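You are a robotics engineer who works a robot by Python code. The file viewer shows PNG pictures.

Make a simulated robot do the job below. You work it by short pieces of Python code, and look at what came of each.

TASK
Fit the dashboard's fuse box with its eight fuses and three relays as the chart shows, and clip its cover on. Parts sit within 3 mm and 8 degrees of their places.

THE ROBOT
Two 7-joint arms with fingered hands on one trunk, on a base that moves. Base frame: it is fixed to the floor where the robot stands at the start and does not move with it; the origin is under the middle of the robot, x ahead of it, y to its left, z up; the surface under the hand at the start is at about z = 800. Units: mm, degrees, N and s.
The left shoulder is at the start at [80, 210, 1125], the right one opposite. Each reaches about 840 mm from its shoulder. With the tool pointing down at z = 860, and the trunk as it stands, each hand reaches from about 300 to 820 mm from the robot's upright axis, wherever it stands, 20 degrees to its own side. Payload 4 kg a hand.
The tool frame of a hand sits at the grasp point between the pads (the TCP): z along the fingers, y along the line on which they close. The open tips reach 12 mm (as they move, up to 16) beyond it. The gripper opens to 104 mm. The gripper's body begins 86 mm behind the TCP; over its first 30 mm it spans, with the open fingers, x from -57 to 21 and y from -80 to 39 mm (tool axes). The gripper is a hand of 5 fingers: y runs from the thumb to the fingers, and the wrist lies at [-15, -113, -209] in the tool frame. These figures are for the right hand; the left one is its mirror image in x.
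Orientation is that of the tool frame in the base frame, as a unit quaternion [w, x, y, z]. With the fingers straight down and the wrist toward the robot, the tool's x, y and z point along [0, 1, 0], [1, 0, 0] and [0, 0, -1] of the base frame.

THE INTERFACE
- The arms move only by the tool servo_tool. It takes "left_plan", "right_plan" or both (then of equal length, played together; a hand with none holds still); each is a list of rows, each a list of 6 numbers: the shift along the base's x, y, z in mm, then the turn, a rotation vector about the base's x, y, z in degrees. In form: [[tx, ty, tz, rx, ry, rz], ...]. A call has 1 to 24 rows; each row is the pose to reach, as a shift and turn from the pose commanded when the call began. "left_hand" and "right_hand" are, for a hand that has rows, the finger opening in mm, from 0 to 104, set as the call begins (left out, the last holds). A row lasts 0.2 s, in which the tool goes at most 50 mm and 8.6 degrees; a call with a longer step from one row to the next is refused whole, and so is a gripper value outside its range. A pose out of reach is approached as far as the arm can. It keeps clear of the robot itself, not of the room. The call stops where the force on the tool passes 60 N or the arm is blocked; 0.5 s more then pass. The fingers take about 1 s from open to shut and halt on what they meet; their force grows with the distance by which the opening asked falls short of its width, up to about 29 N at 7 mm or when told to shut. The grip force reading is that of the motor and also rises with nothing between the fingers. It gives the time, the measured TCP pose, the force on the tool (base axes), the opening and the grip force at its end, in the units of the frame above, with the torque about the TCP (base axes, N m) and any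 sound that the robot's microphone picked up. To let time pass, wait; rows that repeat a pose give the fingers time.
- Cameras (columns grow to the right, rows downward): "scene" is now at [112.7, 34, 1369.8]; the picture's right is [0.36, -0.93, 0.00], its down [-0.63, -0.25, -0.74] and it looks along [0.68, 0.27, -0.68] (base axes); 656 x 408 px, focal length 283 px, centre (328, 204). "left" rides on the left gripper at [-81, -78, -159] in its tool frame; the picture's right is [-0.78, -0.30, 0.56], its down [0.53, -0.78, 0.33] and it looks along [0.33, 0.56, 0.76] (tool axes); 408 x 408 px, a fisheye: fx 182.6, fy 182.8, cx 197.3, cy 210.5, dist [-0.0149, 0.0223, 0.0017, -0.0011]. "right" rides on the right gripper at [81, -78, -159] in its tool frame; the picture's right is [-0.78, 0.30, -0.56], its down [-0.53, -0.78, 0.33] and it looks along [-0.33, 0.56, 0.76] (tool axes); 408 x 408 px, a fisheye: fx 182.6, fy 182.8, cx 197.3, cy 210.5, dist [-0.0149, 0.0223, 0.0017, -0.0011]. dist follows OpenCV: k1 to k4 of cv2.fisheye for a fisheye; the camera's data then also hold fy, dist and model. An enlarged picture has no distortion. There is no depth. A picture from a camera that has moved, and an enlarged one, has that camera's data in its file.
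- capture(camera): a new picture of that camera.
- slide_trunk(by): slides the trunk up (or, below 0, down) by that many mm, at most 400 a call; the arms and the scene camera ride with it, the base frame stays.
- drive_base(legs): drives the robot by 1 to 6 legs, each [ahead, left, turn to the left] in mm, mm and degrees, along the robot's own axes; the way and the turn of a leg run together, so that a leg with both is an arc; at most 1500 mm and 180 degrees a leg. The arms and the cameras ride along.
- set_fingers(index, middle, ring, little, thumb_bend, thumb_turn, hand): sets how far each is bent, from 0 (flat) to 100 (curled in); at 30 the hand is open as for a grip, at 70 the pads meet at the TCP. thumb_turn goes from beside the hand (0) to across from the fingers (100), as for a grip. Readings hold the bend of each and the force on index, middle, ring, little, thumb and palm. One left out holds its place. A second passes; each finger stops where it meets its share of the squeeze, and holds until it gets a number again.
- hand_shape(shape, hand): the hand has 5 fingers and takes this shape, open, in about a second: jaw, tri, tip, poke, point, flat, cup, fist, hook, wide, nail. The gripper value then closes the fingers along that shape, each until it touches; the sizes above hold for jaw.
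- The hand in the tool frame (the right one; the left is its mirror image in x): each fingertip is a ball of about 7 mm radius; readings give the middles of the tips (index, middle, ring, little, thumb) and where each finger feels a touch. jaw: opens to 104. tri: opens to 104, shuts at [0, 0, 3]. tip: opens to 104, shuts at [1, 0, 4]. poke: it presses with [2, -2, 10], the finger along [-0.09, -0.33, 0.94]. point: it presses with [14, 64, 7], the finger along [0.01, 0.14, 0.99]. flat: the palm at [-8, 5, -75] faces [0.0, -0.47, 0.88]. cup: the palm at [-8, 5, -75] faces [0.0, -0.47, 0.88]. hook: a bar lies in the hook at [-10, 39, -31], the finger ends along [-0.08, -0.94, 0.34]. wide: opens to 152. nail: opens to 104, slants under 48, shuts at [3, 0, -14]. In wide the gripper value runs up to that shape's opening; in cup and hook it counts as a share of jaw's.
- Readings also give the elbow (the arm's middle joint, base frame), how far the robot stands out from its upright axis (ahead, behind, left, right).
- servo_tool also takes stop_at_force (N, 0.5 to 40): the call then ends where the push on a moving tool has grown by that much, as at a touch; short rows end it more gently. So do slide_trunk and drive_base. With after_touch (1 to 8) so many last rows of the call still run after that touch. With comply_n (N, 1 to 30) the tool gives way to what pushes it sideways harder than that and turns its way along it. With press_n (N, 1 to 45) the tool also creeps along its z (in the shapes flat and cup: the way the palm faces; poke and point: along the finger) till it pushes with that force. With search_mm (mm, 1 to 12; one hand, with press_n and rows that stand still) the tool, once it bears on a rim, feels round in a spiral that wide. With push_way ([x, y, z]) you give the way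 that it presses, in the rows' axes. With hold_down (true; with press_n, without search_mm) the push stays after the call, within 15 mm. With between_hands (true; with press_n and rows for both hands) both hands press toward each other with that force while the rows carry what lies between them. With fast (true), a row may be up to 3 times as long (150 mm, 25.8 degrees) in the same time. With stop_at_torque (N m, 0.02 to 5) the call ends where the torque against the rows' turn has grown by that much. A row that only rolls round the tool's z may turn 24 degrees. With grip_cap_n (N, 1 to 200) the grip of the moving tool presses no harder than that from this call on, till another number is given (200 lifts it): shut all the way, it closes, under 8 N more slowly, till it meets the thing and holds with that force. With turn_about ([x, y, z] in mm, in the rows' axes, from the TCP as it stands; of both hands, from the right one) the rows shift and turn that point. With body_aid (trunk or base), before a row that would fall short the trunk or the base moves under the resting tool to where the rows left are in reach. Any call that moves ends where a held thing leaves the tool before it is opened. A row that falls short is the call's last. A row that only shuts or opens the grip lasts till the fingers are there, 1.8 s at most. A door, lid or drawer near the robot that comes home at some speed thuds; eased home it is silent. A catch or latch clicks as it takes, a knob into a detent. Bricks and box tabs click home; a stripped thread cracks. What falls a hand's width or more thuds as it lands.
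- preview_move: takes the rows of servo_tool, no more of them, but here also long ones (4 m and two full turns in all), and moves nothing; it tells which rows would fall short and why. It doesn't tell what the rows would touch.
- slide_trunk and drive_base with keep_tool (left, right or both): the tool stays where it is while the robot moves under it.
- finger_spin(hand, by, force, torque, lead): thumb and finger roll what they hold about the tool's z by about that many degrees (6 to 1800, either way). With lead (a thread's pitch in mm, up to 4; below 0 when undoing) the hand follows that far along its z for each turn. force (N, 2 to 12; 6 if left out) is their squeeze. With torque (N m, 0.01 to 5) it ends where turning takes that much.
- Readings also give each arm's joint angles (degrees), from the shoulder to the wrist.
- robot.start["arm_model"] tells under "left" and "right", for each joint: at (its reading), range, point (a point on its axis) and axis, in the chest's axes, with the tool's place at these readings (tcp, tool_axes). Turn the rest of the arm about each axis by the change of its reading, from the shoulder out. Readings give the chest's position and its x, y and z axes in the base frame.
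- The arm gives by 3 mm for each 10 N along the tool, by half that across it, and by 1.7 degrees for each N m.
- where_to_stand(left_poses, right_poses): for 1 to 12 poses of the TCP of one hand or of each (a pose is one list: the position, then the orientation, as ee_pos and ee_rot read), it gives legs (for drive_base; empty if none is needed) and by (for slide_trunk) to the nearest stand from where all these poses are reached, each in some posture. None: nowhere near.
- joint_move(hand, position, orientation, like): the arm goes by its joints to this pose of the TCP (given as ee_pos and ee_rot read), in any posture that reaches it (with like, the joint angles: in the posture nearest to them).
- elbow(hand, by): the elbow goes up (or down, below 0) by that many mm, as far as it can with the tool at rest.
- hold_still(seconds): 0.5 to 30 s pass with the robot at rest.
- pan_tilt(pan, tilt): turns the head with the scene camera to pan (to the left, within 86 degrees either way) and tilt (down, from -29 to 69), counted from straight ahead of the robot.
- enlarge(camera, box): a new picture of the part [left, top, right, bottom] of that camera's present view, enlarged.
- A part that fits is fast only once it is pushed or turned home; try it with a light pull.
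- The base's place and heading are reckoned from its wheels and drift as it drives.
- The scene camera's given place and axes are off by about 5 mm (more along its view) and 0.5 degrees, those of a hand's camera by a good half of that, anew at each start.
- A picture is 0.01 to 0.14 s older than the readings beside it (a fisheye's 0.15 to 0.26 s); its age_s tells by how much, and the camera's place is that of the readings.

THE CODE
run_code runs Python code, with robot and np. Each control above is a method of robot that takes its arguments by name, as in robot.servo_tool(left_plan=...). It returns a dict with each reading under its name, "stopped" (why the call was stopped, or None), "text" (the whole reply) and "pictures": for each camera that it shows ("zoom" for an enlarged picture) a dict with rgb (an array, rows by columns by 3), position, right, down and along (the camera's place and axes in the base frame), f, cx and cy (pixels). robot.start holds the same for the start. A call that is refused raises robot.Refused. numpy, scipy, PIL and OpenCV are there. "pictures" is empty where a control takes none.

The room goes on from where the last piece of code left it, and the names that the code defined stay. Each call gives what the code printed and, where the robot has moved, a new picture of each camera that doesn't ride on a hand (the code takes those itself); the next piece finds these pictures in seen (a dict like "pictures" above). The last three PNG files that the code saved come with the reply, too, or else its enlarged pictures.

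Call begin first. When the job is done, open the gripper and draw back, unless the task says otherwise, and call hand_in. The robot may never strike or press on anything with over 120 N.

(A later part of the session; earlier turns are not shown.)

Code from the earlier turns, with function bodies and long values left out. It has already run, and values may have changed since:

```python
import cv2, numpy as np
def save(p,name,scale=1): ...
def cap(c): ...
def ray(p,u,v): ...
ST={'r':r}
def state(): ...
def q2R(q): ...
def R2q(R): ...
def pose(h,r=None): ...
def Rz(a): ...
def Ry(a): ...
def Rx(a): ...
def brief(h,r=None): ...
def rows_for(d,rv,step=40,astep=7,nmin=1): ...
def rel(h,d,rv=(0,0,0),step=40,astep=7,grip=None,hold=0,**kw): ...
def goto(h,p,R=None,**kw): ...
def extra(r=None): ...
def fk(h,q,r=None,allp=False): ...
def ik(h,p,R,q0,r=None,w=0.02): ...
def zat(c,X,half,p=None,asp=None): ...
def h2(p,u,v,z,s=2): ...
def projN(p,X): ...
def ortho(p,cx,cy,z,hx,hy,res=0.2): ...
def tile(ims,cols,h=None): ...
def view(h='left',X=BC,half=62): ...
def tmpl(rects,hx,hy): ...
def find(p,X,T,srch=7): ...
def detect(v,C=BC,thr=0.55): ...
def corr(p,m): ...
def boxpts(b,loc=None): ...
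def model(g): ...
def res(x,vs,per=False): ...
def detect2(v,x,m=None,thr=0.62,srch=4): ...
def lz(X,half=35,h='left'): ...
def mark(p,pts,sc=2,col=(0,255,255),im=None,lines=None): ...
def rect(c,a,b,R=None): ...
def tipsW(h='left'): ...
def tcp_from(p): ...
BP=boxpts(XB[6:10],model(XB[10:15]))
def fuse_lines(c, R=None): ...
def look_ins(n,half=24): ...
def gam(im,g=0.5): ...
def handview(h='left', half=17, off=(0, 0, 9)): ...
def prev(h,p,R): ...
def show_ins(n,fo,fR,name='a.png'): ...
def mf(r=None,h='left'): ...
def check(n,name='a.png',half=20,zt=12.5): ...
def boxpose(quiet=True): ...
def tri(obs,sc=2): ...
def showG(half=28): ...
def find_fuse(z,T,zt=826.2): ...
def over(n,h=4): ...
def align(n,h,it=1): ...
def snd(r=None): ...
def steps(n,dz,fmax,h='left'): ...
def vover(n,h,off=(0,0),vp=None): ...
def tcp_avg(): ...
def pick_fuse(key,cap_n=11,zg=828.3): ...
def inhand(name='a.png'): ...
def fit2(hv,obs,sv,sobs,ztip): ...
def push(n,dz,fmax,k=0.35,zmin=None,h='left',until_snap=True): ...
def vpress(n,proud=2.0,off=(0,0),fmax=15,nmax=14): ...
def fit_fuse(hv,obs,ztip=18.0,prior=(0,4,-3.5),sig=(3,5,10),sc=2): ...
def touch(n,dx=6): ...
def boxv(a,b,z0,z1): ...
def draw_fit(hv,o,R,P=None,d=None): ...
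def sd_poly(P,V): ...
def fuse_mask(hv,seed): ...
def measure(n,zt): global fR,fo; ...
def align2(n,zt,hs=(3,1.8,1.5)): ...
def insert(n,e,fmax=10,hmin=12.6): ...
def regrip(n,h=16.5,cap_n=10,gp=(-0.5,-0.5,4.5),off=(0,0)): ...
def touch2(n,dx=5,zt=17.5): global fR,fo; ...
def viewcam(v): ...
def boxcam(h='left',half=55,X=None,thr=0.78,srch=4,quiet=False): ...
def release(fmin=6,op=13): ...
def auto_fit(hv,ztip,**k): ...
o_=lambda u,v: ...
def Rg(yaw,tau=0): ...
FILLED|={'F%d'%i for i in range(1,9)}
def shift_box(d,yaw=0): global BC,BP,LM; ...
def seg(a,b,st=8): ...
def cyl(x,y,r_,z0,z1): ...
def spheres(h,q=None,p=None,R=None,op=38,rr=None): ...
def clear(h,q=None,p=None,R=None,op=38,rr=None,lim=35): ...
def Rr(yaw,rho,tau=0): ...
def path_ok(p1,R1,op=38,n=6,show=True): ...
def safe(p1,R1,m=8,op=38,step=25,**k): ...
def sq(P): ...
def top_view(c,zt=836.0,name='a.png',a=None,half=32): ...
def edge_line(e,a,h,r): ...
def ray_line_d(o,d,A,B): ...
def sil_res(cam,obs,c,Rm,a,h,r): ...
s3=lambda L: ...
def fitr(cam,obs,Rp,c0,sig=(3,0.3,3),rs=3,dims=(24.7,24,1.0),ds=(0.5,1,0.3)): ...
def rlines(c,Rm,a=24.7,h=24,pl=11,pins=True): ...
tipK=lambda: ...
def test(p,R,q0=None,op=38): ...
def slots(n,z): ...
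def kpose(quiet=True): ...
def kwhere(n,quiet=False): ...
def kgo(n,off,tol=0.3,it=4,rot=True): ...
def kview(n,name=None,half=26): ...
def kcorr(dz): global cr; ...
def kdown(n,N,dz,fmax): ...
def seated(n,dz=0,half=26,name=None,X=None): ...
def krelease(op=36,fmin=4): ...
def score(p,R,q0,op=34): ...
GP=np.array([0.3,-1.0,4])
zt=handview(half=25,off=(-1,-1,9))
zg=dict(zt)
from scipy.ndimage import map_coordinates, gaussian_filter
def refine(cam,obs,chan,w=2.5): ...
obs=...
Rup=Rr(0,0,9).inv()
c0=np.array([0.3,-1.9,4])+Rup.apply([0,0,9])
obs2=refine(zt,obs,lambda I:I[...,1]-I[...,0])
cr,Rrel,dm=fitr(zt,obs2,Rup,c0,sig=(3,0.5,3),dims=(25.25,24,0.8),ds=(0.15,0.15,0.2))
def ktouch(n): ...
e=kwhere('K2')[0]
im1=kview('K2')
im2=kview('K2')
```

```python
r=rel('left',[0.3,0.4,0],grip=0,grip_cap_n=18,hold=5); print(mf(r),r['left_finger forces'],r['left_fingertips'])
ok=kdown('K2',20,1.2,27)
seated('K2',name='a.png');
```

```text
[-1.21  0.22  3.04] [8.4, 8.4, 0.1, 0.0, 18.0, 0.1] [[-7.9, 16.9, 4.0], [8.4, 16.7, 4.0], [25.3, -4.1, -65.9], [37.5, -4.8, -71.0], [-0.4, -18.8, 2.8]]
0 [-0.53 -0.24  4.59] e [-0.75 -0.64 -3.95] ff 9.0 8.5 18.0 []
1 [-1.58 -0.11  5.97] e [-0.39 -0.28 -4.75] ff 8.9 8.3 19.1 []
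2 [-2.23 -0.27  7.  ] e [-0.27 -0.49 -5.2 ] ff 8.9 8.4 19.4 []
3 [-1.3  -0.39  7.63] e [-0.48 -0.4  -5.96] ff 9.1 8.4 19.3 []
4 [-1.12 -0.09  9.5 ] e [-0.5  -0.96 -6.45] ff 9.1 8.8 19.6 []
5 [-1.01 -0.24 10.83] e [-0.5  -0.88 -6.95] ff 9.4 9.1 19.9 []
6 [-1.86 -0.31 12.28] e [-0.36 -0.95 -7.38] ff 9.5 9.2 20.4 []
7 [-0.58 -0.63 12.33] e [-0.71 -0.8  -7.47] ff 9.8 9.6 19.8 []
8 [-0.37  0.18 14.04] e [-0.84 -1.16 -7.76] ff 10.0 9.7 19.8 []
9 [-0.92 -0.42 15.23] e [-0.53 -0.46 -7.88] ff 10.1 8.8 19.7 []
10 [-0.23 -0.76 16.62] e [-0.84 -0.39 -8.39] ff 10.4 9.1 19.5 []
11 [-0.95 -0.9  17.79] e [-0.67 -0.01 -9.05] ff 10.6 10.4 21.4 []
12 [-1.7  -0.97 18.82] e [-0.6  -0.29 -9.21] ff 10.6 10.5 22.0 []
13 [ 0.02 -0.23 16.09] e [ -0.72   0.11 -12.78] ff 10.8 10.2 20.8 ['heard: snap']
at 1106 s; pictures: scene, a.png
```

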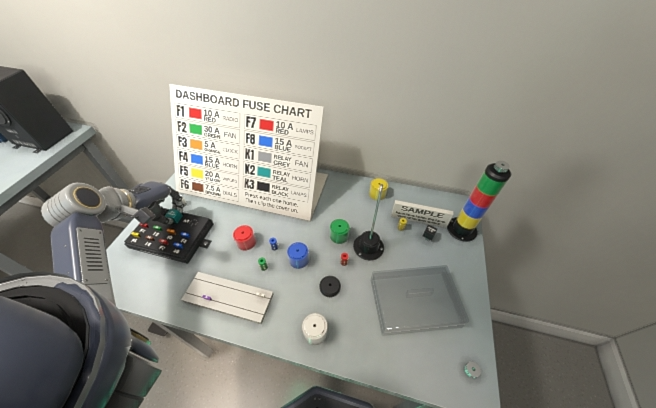

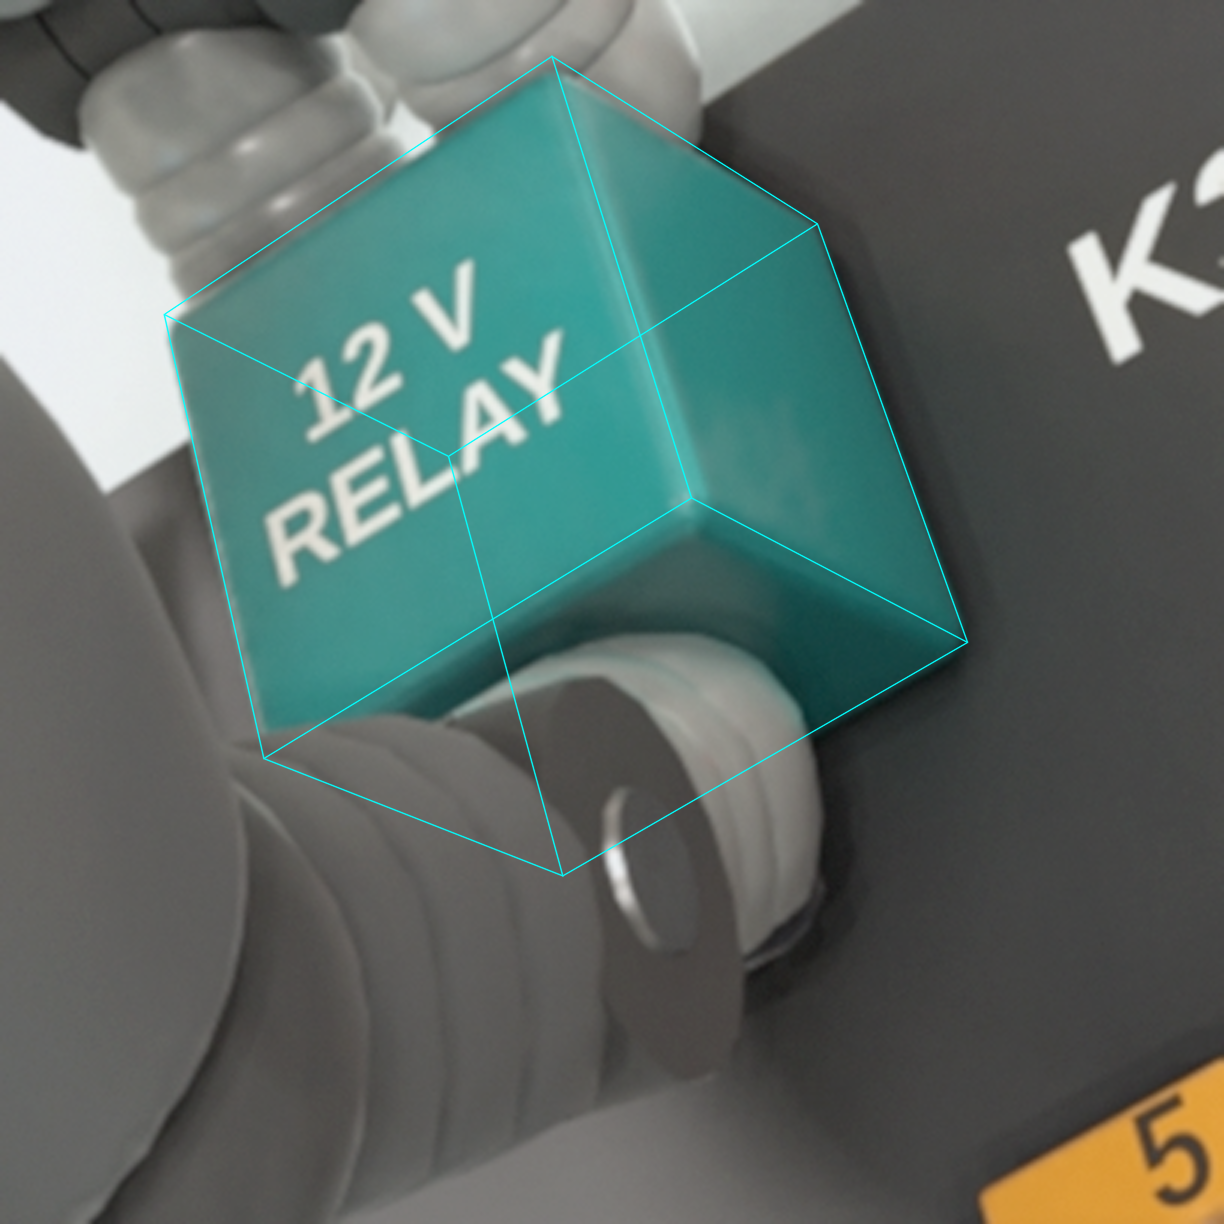

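```python
krelease(op=34); FILLED.add('K2')
seated('K2',name='a.png')
q=None
for p,R in (([660,640,940],Rr(0,0,5)),([620,420,960],Rr(-10,0,10)),([640,200,960],Rr(-19,0,10)),([660,70,960],Rr(-19,0,10)),([790,25,930],Rr(-19,0,8)),([822,15,865],Rr(-19,0,6)),([822,15,831],Rr(-19,0,6))):
    q=test(p,R,q,op=34)
```

```text
unload [-1.17  0.13 10.69] []
unload [-1.34 -0.68  4.09] []
unload [-1.81 -0.4   3.56] []
[ 0.04  0.02 -0.01] [] [0.0, 0.0, 0.0, 0.1, 0.0, 0.1] 33.8
[ 0.4  0.2 -0.4] []
[ 86.  39. -42.  97.  52. -87. -27.] 0 elbow [323. 534. 955.] []
[ 84.  11. -52. 135.  36. -98. -19.] 0 elbow [313. 405. 901.] []
[ 32.  22. -66. 131.   5. -95.  24.] 0 elbow [403. 428. 917.] []
[ -2.  40. -59. 111.   1. -97.  47.] 0 elbow [507. 367. 960.] []
[ -8.  52. -52.  78.  11. -77.  43.] 0 elbow [ 551.  338. 1002.] []
[-11.  52. -52.  63.  11. -65.  42.] 0 elbow [ 549.  326. 1001.] [(12, 'fing', 'sign'), (22, 'fing', 'tower'), (29, 'palm', 'tower')]
[-12.  49. -53.  60.   9. -60.  43.] 0 elbow [541. 326. 992.] [(5, 'fing', 'sign'), (22, 'fing', 'tower'), (22, 'palm', 'sign'), (29, 'palm', 'tower')]
at 1114 s; pictures: scene, a.png
```

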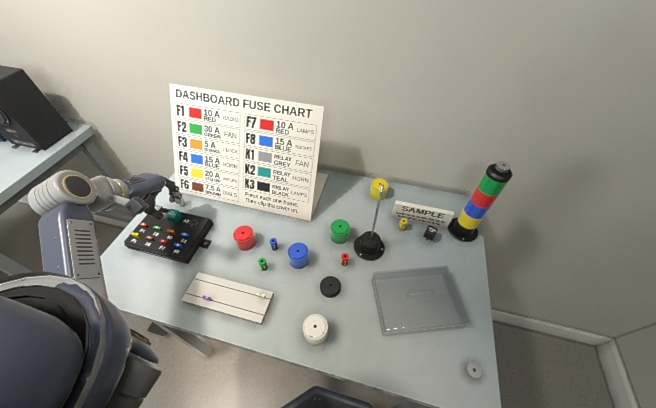

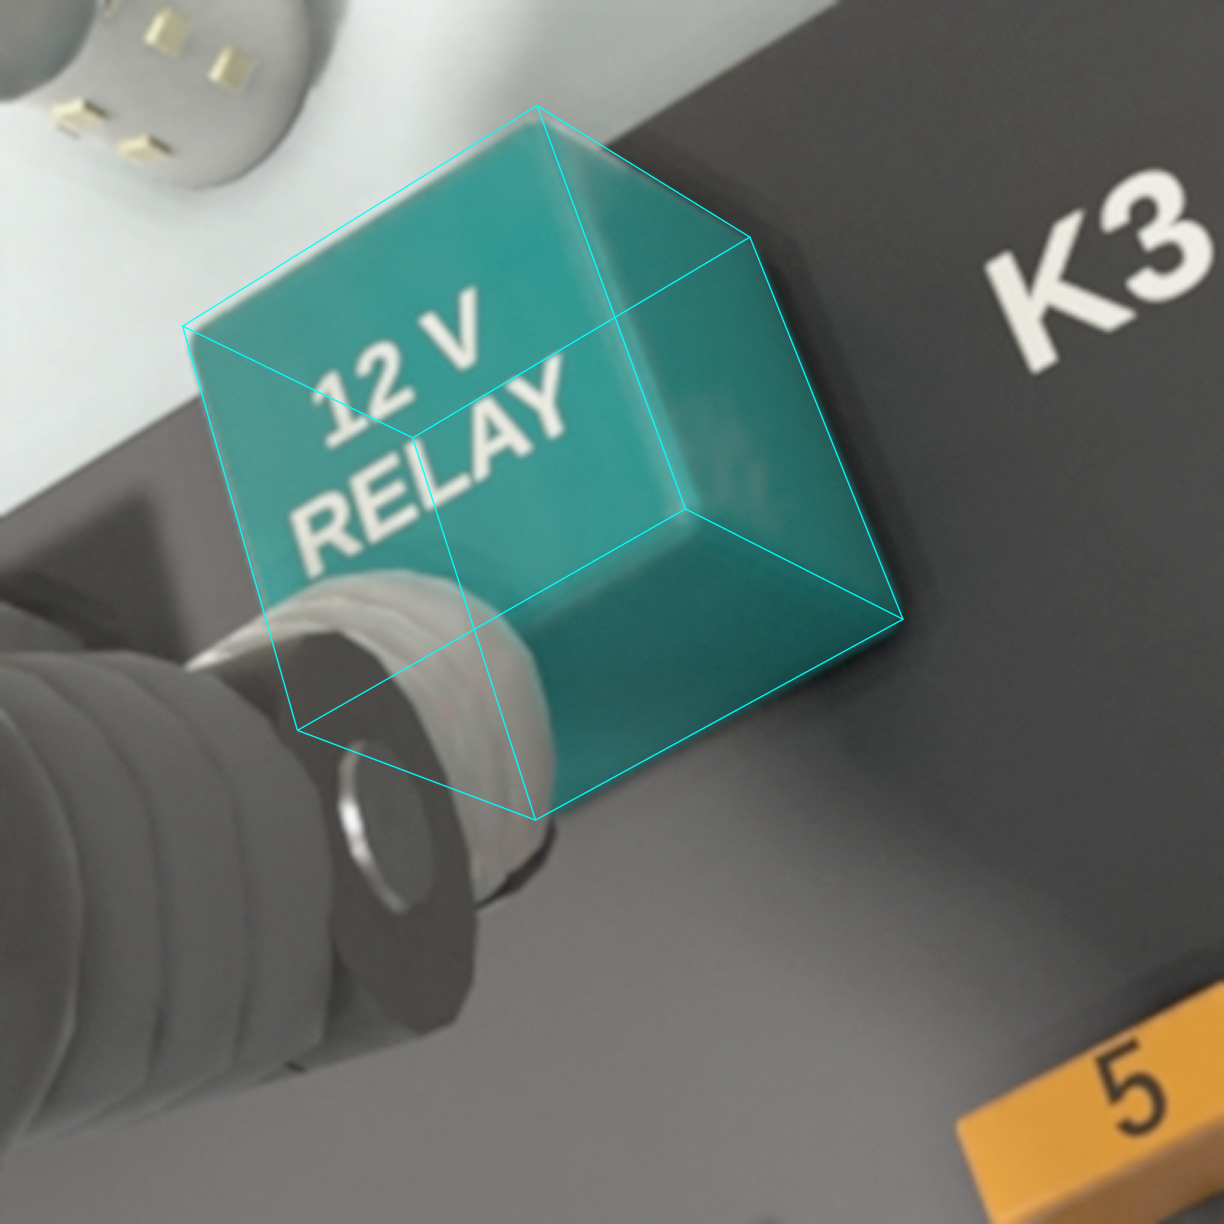

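```python
CV=[]
for p,R in (([660,640,940],Rr(0,0,5)),([620,420,970],Rr(-10,0,10)),([640,200,970],Rr(-19,0,10))):
    safe(p,R,op=34,m=15)
state(); zc=lz([620,50,830],80); CV.append(zc); zc=dict(zc); zc['rgb']=gam(zc['rgb'],0.8); save(mark(zc,[],sc=3),'c1.png')
for p,R in (([660,70,960],Rr(-19,0,10)),([785,28,925],Rr(-19,0,8))):
    safe(p,R,op=34,m=15)
state(); l=cap('left'); save(mark(l,[]),'l.png')
g=top_view([822,15],835.5,a=-19)
```

```text
path []
left pos [660.4 642.5 941.3] rot [-0.16 -5.02 -0.24] F [ 0.2 -0.4 -0.3] w 33.7 gf 0.0 stop None
  now [] [324.6, 536.9, 953.7] []
  path []
left pos [619.9 416.9 968.1] rot [-0.41 -9.83 -9.58] F [ 0.5 -1.2  0.5] w 33.7 gf 0.0 stop None
  now [] [311.0, 427.4, 903.7] []
  path []
left pos [640.7 199.  970.3] rot [ -1.79  -9.61 -19.07] F [1.2 0.8 0.7] w 33.7 gf 0.2 stop None
  now [] [432.7, 447.2, 933.8] []
  path []
left pos [659.4  71.4 959.1] rot [ -1.39 -10.03 -19.  ] F [0.2 0.  0. ] w 33.7 gf 0.1 stop None
  now [] [516.2, 377.9, 964.9] []
  path []
left pos [782.3  28.8 923.6] rot [ -1.63  -8.15 -19.14] F [-0.2  0.  -0.2] w 33.7 gf 0.1 stop None
  now [] [552.7, 346.1, 1001.3] []
grip point [782.21  28.18 920.55] minus centre [-39.79  13.18]
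at 1126 s; pictures: scene, c1.png, l.png, a.png
```

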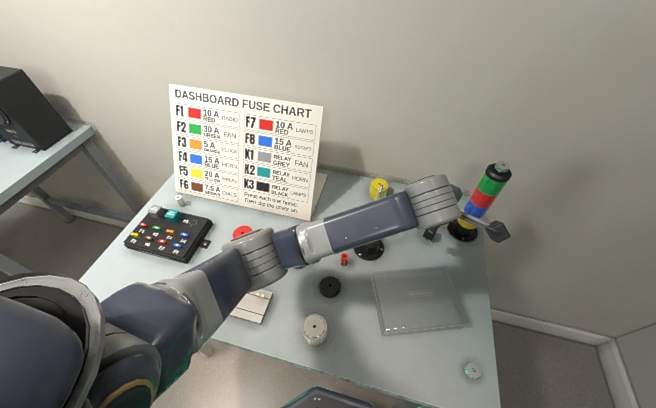

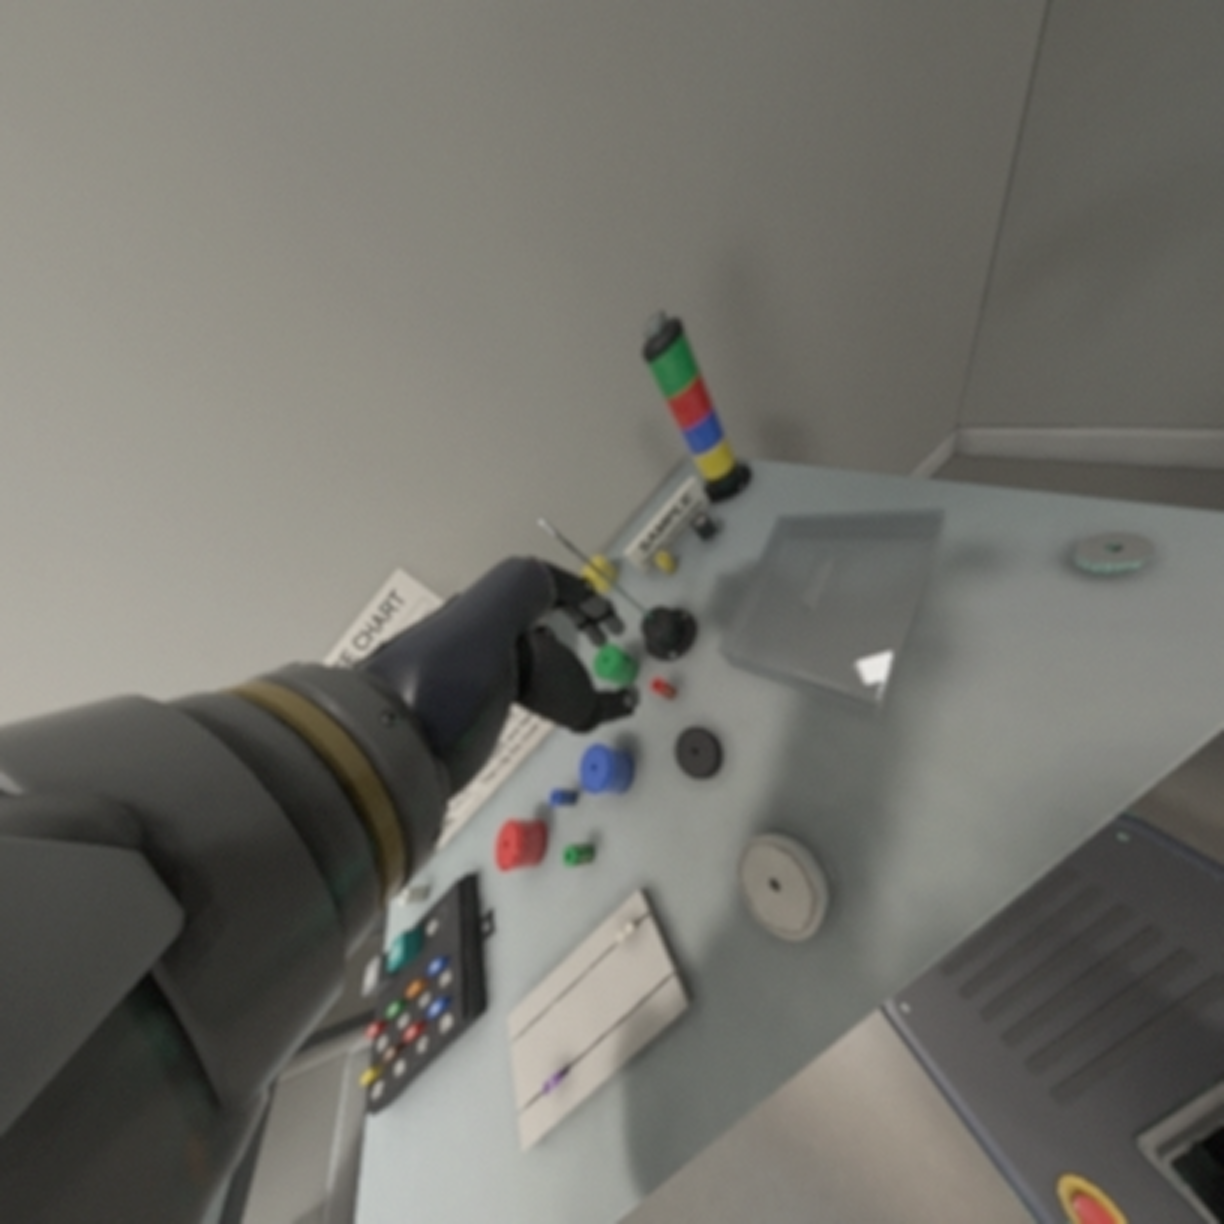

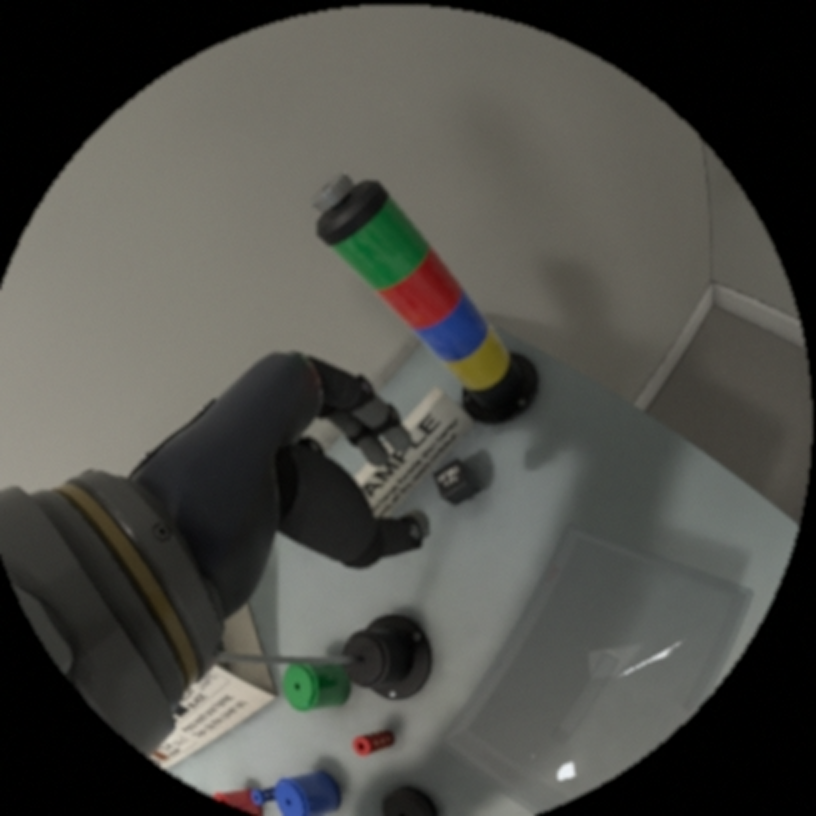

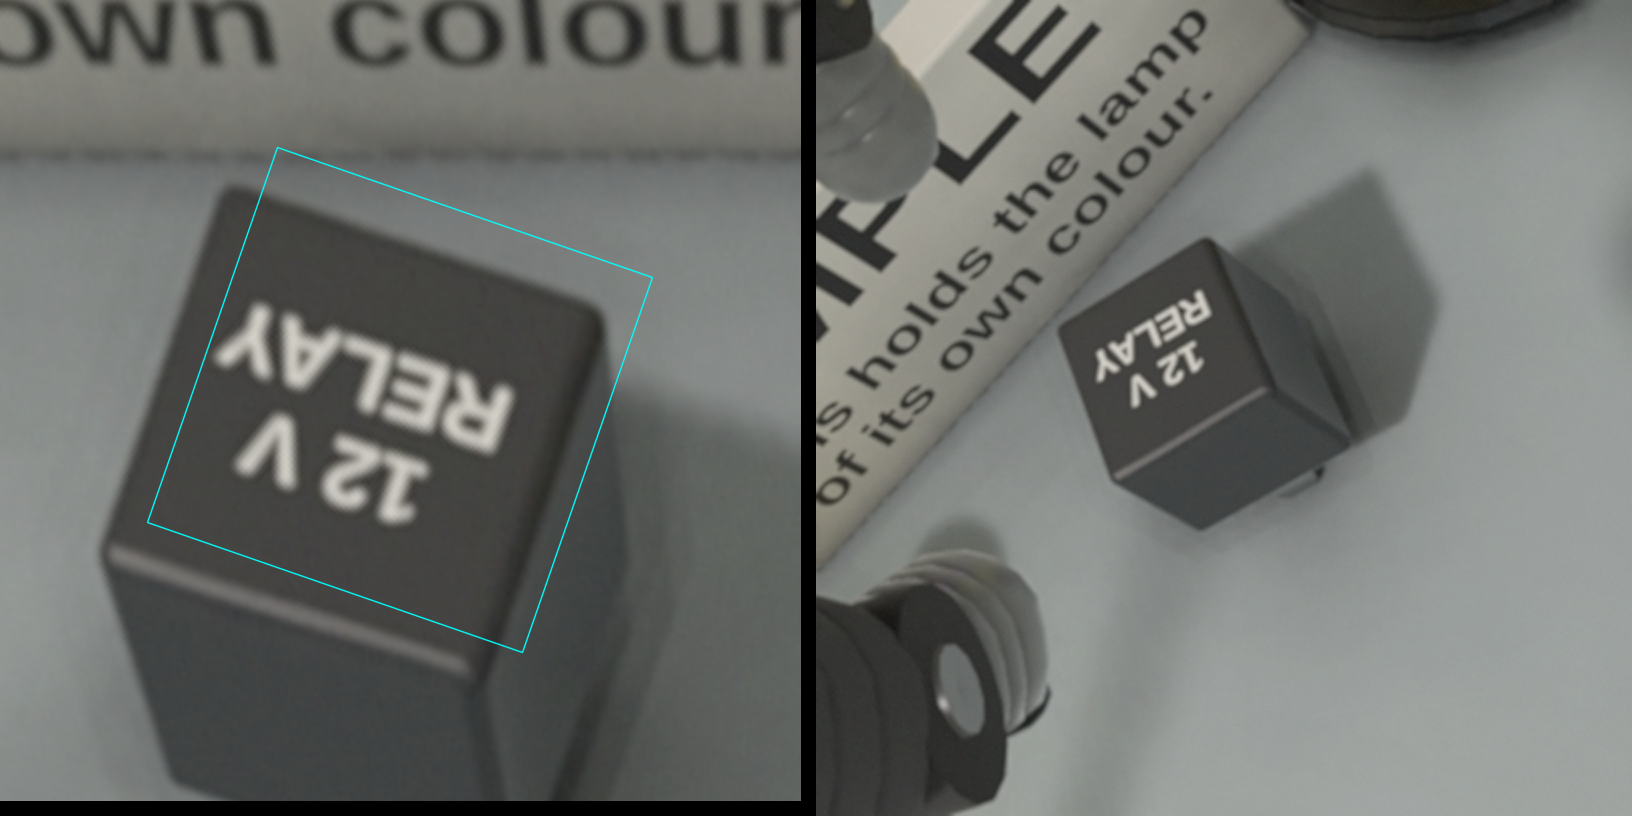

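```python
zs1=lz([860,10,830],45); z_=dict(zs1); z_['rgb']=gam(z_['rgb'],0.8); i1=mark(z_,[])
cb=np.array([820.1,17.9,827]); Rf=Rr(-19,0,8); gf=cb-Rf.apply(GP)
safe(gf+[-14,4,48],Rf,op=34,m=10,stop_at_force=5); state()
zs2=lz([860,10,830],45); z_=dict(zs2); z_['rgb']=gam(z_['rgb'],0.8); i2=mark(z_,[])
save(tile([i1,i2],2),'a.png')
```

```text
path [(33, 'fing', 'sign'), (34, 'fing', 'tower')]
left pos [807.2  22.7 882.8] rot [ -1.3   -7.98 -18.57] F [ 0.2 -0.8  0.1] w 33.7 gf 0.1 stop None
  now [] [550.7, 346.6, 997.0] []
at 1130 s; pictures: scene, a.png
```

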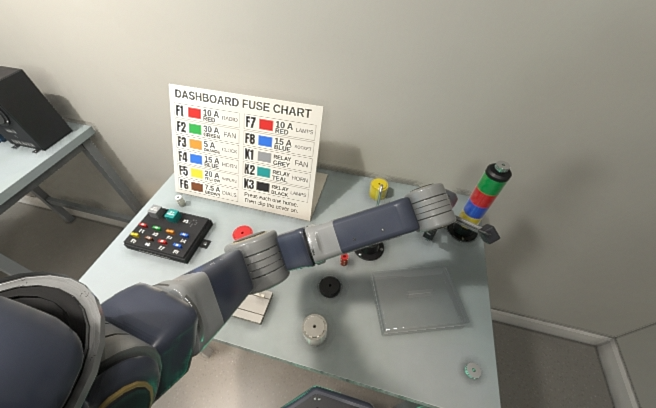

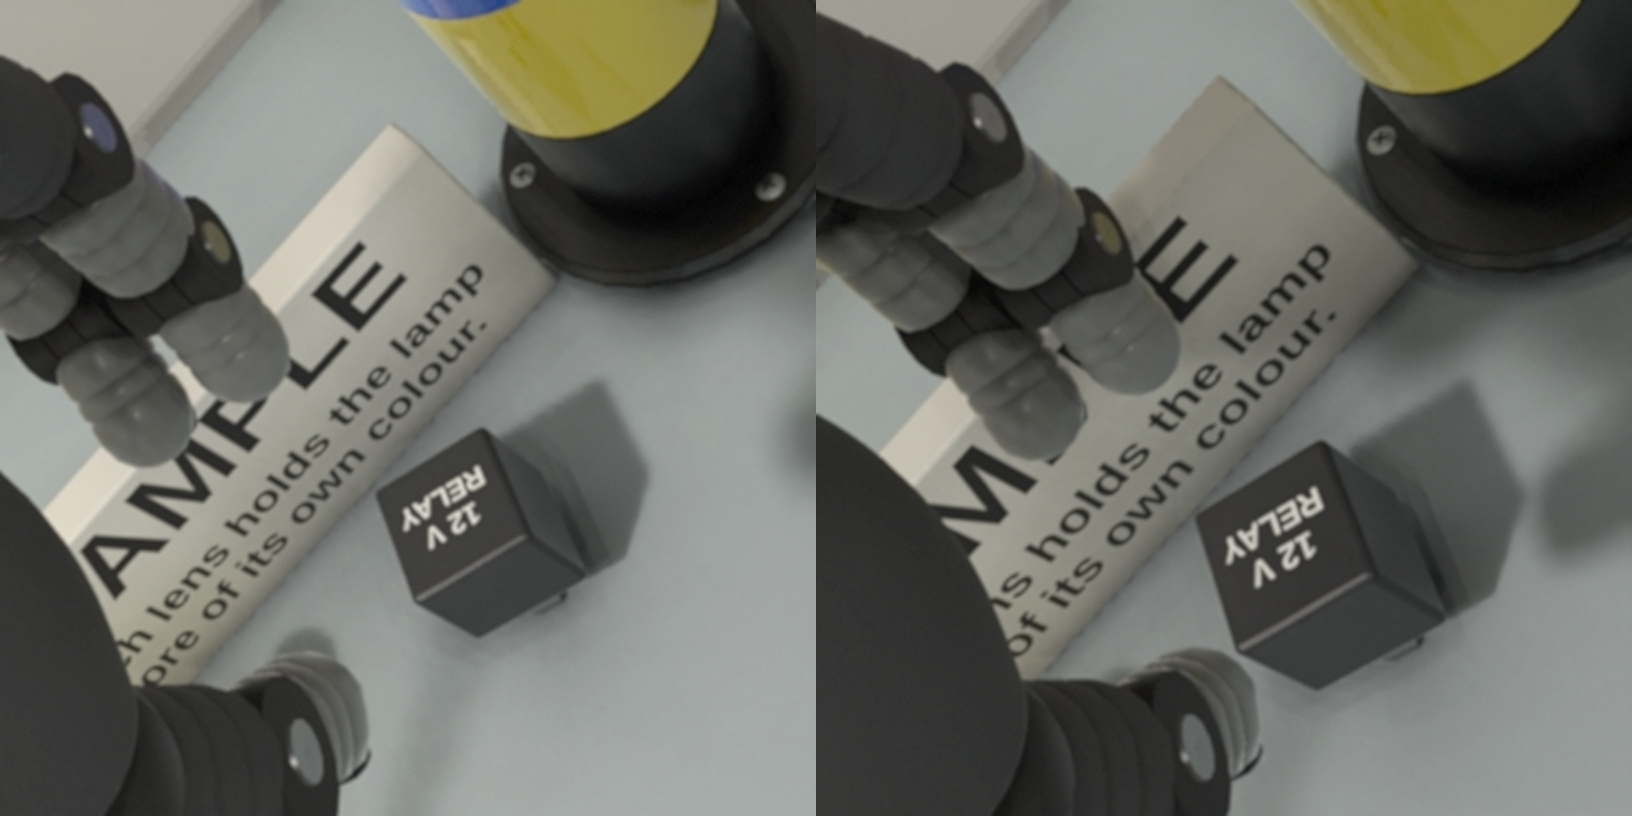

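```python
B1=h2(zs1,556,281,800.5); B2=h2(zs2,1421-816,264,800.5); print(B1,B2,h2(zs1,200,672,800.5))
print(tri([(zs1,(421,153)),(zs2,(1249-816,103))]))
for zz,uv in ((zs1,(421,153)),(zs2,(1249-816,103))):
    d=ray(zz,(uv[0]+.5)/2-.5,(uv[1]+.5)/2-.5); o=zz['position']; print('if vertical',o+d*(B2[0]-o[0])/d[0])
print(ST['r']['left_fingertips'])
g=top_view(cb,835.5,a=-19)
```

```text
[864.33 -28.92 800.5 ] [863.56 -29.27 800.5 ] [863.51  89.04 800.5 ]
(array([857.81, -28.45, 866.17]), np.float64(0.50843043455074))
if vertical [863.56 -28.35 859.88]
if vertical [863.56 -29.12 860.95]
[[-8.4, 23.9, 3.8], [9.6, 24.2, 4.0], [25.2, -6.7, -55.8], [37.0, -8.4, -62.1], [-1.1, -24.6, 2.8]]
grip point [806.53  22.57 878.19] minus centre [-13.57   4.67]
at 1131 s; pictures: scene, a.png
```

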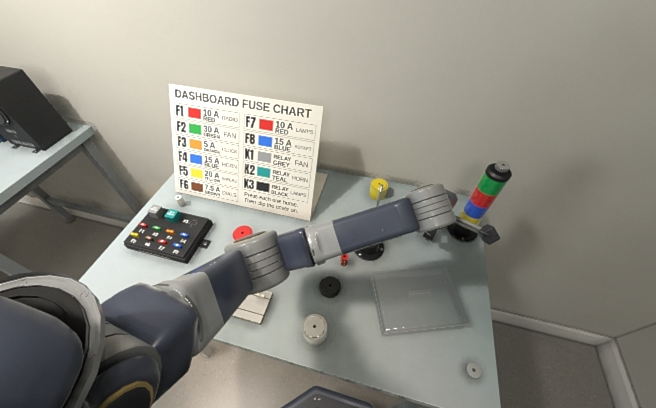

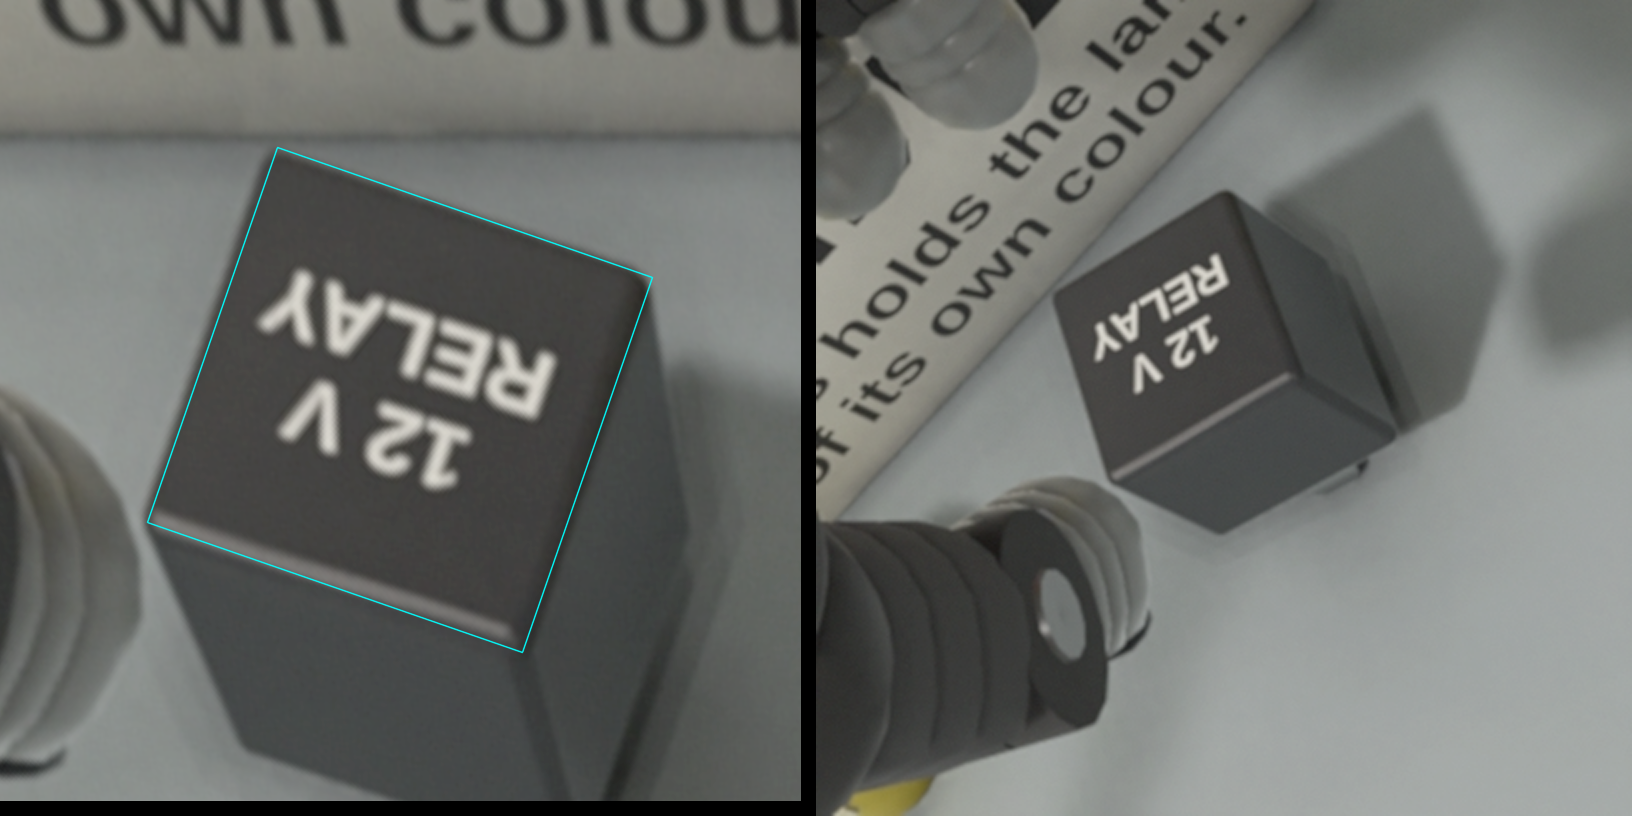

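```python
Rf=Rr(-19,0,12); gf=cb-Rf.apply(GP)
r=goto('left',gf+[-5,1.5,40],Rf,step=8,grip=32,hold=2,stop_at_force=3); brief('left')
r=goto('left',gf+[-1,0.3,23],Rf,step=4,hold=2,stop_at_force=2.5); brief('left'); print(r['left_finger forces'],r['left_fingertips'])
g=top_view(cb,835.5,a=-19)
```

```text
left pos [815.3  20.6 871.7] rot [ -1.88 -11.49 -18.91] F [0.3 0.4 0.2] w 32.6 gf 0.2 stop None
left pos [820.   16.2 855.1] rot [ -2.12 -12.07 -19.  ] F [ 0.3 -0.3  0.3] w 32.6 gf 0.0 stop None
[0.1, 0.1, 0.1, 0.0, 0.0, 0.0] [[-7.8, 23.2, 3.4], [9.1, 23.3, 4.4], [25.2, -6.7, -55.8], [37.0, -8.4, -62.1], [-0.6, -23.6, 2.7]]
grip point [820.62  16.4  851.02] minus centre [ 0.52 -1.5 ]
at 1134 s; pictures: scene, a.png
```

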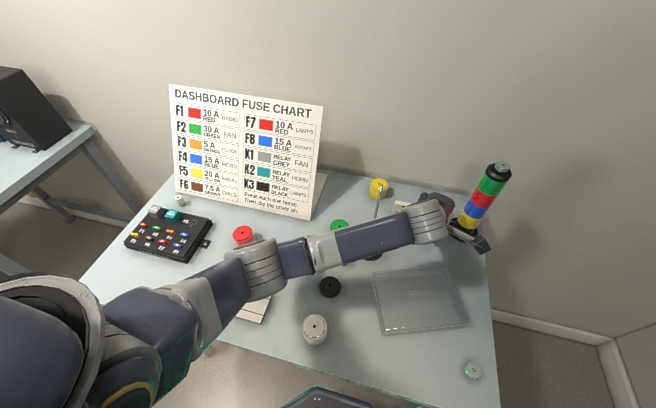

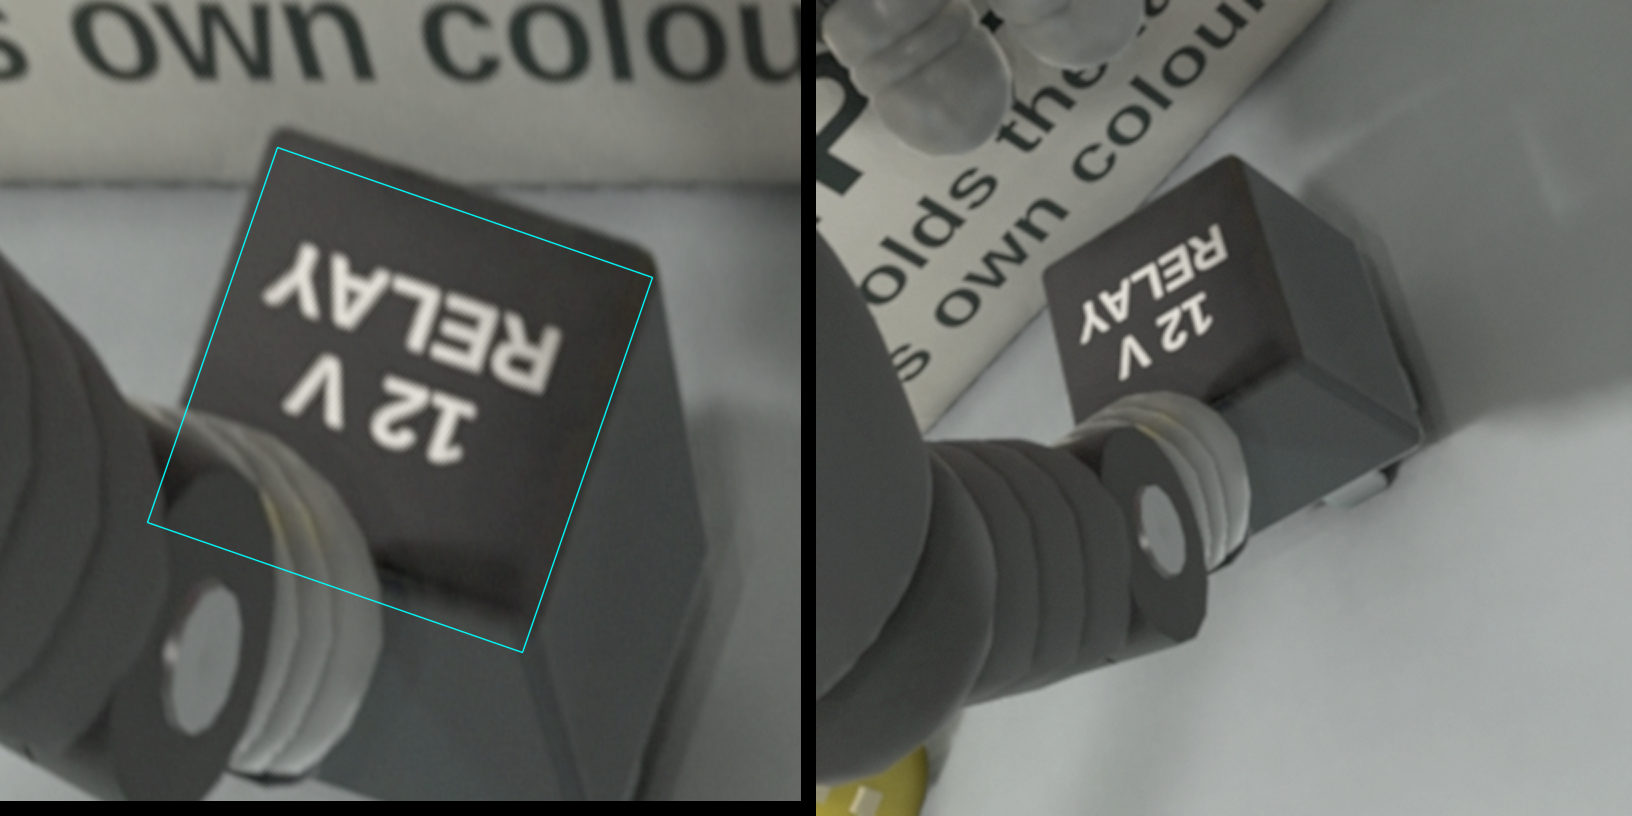

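```python
r=rel('left',[0.7,1.3,-3],step=3,hold=1,stop_at_force=2.5)
r=rel('left',[0,0,-21.5],step=3,hold=2,stop_at_force=2.5); brief('left'); print(r['left_finger forces'],snd(r))
g=top_view([821.5,17.6,827],835.5,a=-19)
```

```text
left pos [818.4  19.1 832.5] rot [ -2.12 -12.07 -19.  ] F [-2.5  1.7  0.2] w 32.1 gf 0.2 stop stopped in row 10 (left hand): the force on the tool changed by as much as was asked; the commanded pose now lies on the row's line, as far along as the tool got
[0.0, 1.9, 0.0, 0.0, 0.1, 0.0] ["stopped in row 10 (left hand): the force on the tool changed by as much as was asked; the commanded pose now lies on the row's line, as far along as the tool got"]
grip point [820.69  18.59 828.22] minus centre [-0.81  0.99]
at 1138 s; pictures: scene, a.png
```

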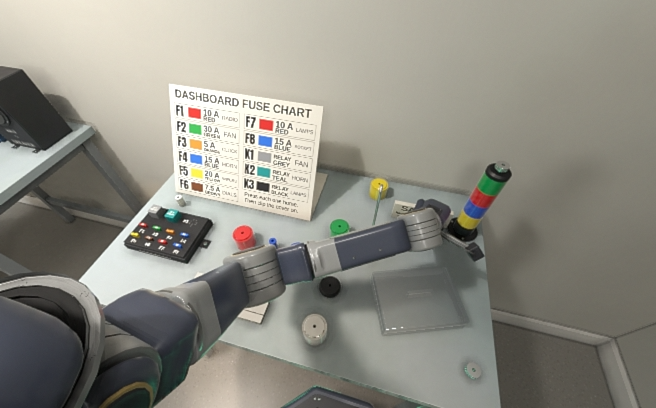

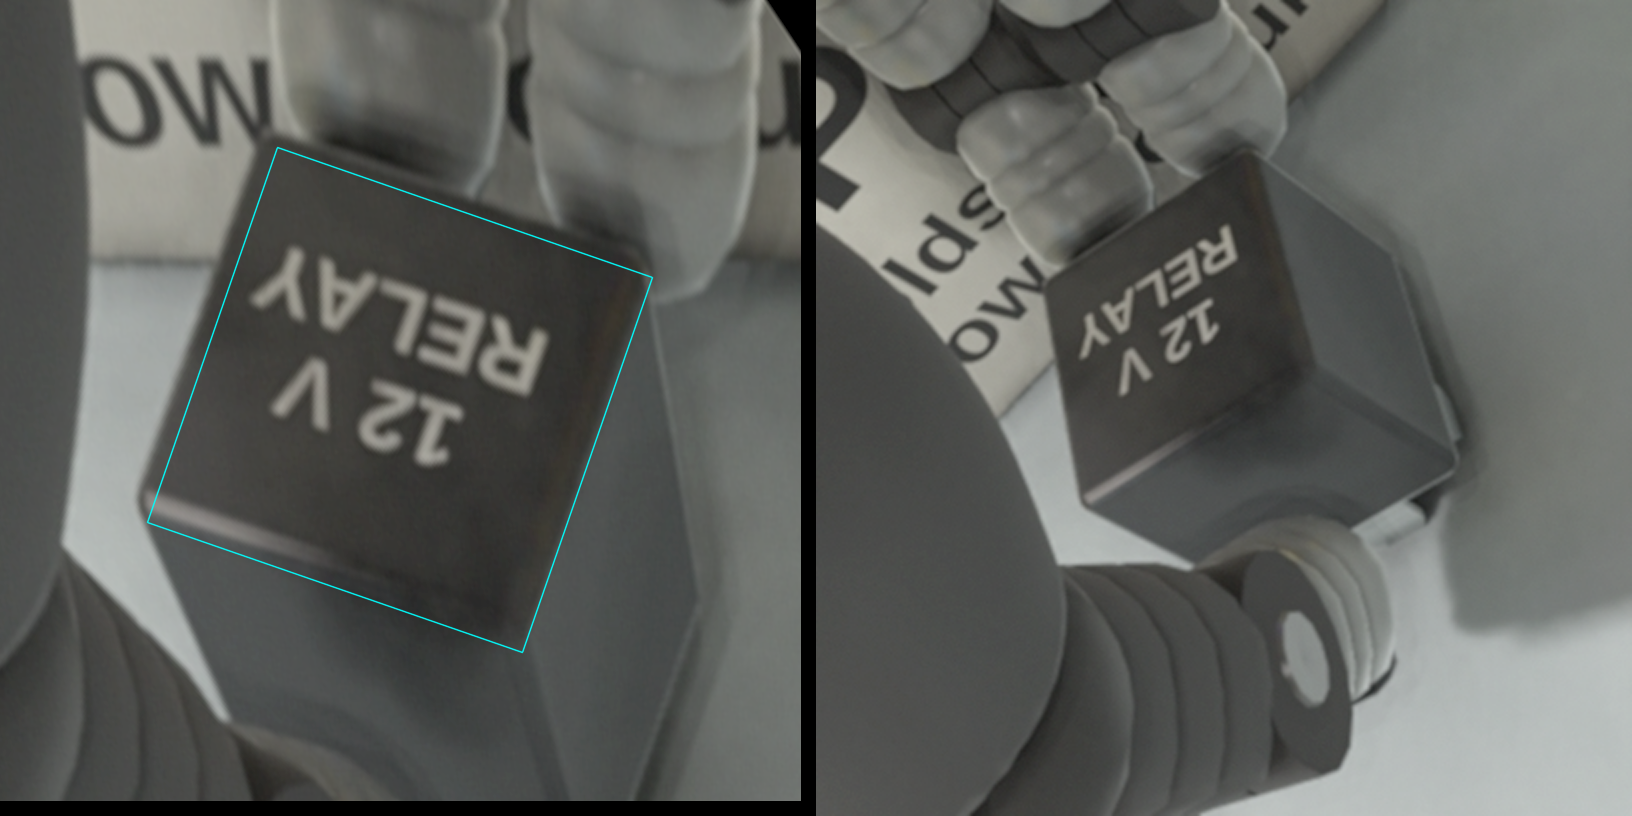

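```python
print(ST['r']['left_touch'],ST['r']['left_fingertips'])
t,R=pose('left'); 
for tt in ST['r']['left_touch']:
    if tt is not None and not isinstance(tt,str): print('touch at',t+R.apply(tt))
r=rel('left',[0,0,-1],grip=0,grip_cap_n=7,hold=8); brief('left'); print(r['left_finger forces'],r['left_fingertips'],r['left_touch'],snd(r))
r=rel('left',[0,0,0],grip=0,grip_cap_n=10,hold=3)
r=rel('left',[-4,1,16],step=4,hold=2); brief('left'); print(r['left_finger forces'],r['left_fingertips'],snd(r))
state(); zt=handview(half=25,off=(-1,-1,9)); zg=dict(zt); zg['rgb']=gam(zt['rgb'],0.7)
Rup=pose('left')[1].inv()*Rz(161); c0=np.array([0.3,-1.9,4])+Rup.apply([0,0,8])
save(mark(zg,[],sc=3,lines=rlines(c0,Rup,25.2,24)),'a.png')
```

```text
[None, [11.1, 50.1, -18.0], None, None, None] [[-7.8, 23.2, 3.4], [8.9, 22.0, 2.9], [25.2, -6.7, -55.8], [37.0, -8.4, -62.1], [-0.6, -23.6, 2.7]]
touch at [864.83  14.97 860.76]
left pos [817.9  17.  830.6] rot [ -2.04 -11.99 -19.  ] F [0.6 0.5 0.6] w 21.4 gf 6.9 stop None
[3.3, 3.0, 0.0, 0.0, 6.3, 0.0] [[-8.4, 16.9, 4.2], [8.6, 18.0, 3.5], [25.4, -6.6, -63.5], [36.8, -6.3, -68.3], [-0.4, -19.7, 2.5]] [[-8.5, 12.5, 3.4], [8.6, 11.7, 3.3], None, None, [0.0, -13.8, 3.8]] []
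left pos [815.7  19.7 844.7] rot [ -2.04 -11.99 -19.  ] F [ 0.3  0.3 -0.1] w 19.7 gf 9.9 stop None
[5.4, 4.4, 0.0, 0.0, 9.5, 0.0] [[-8.2, 17.3, 4.6], [9.0, 16.4, 3.8], [25.0, -5.7, -66.0], [37.6, -5.8, -70.1], [-0.3, -19.7, 3.6]] []
at 1142 s; pictures: scene, a.png
```

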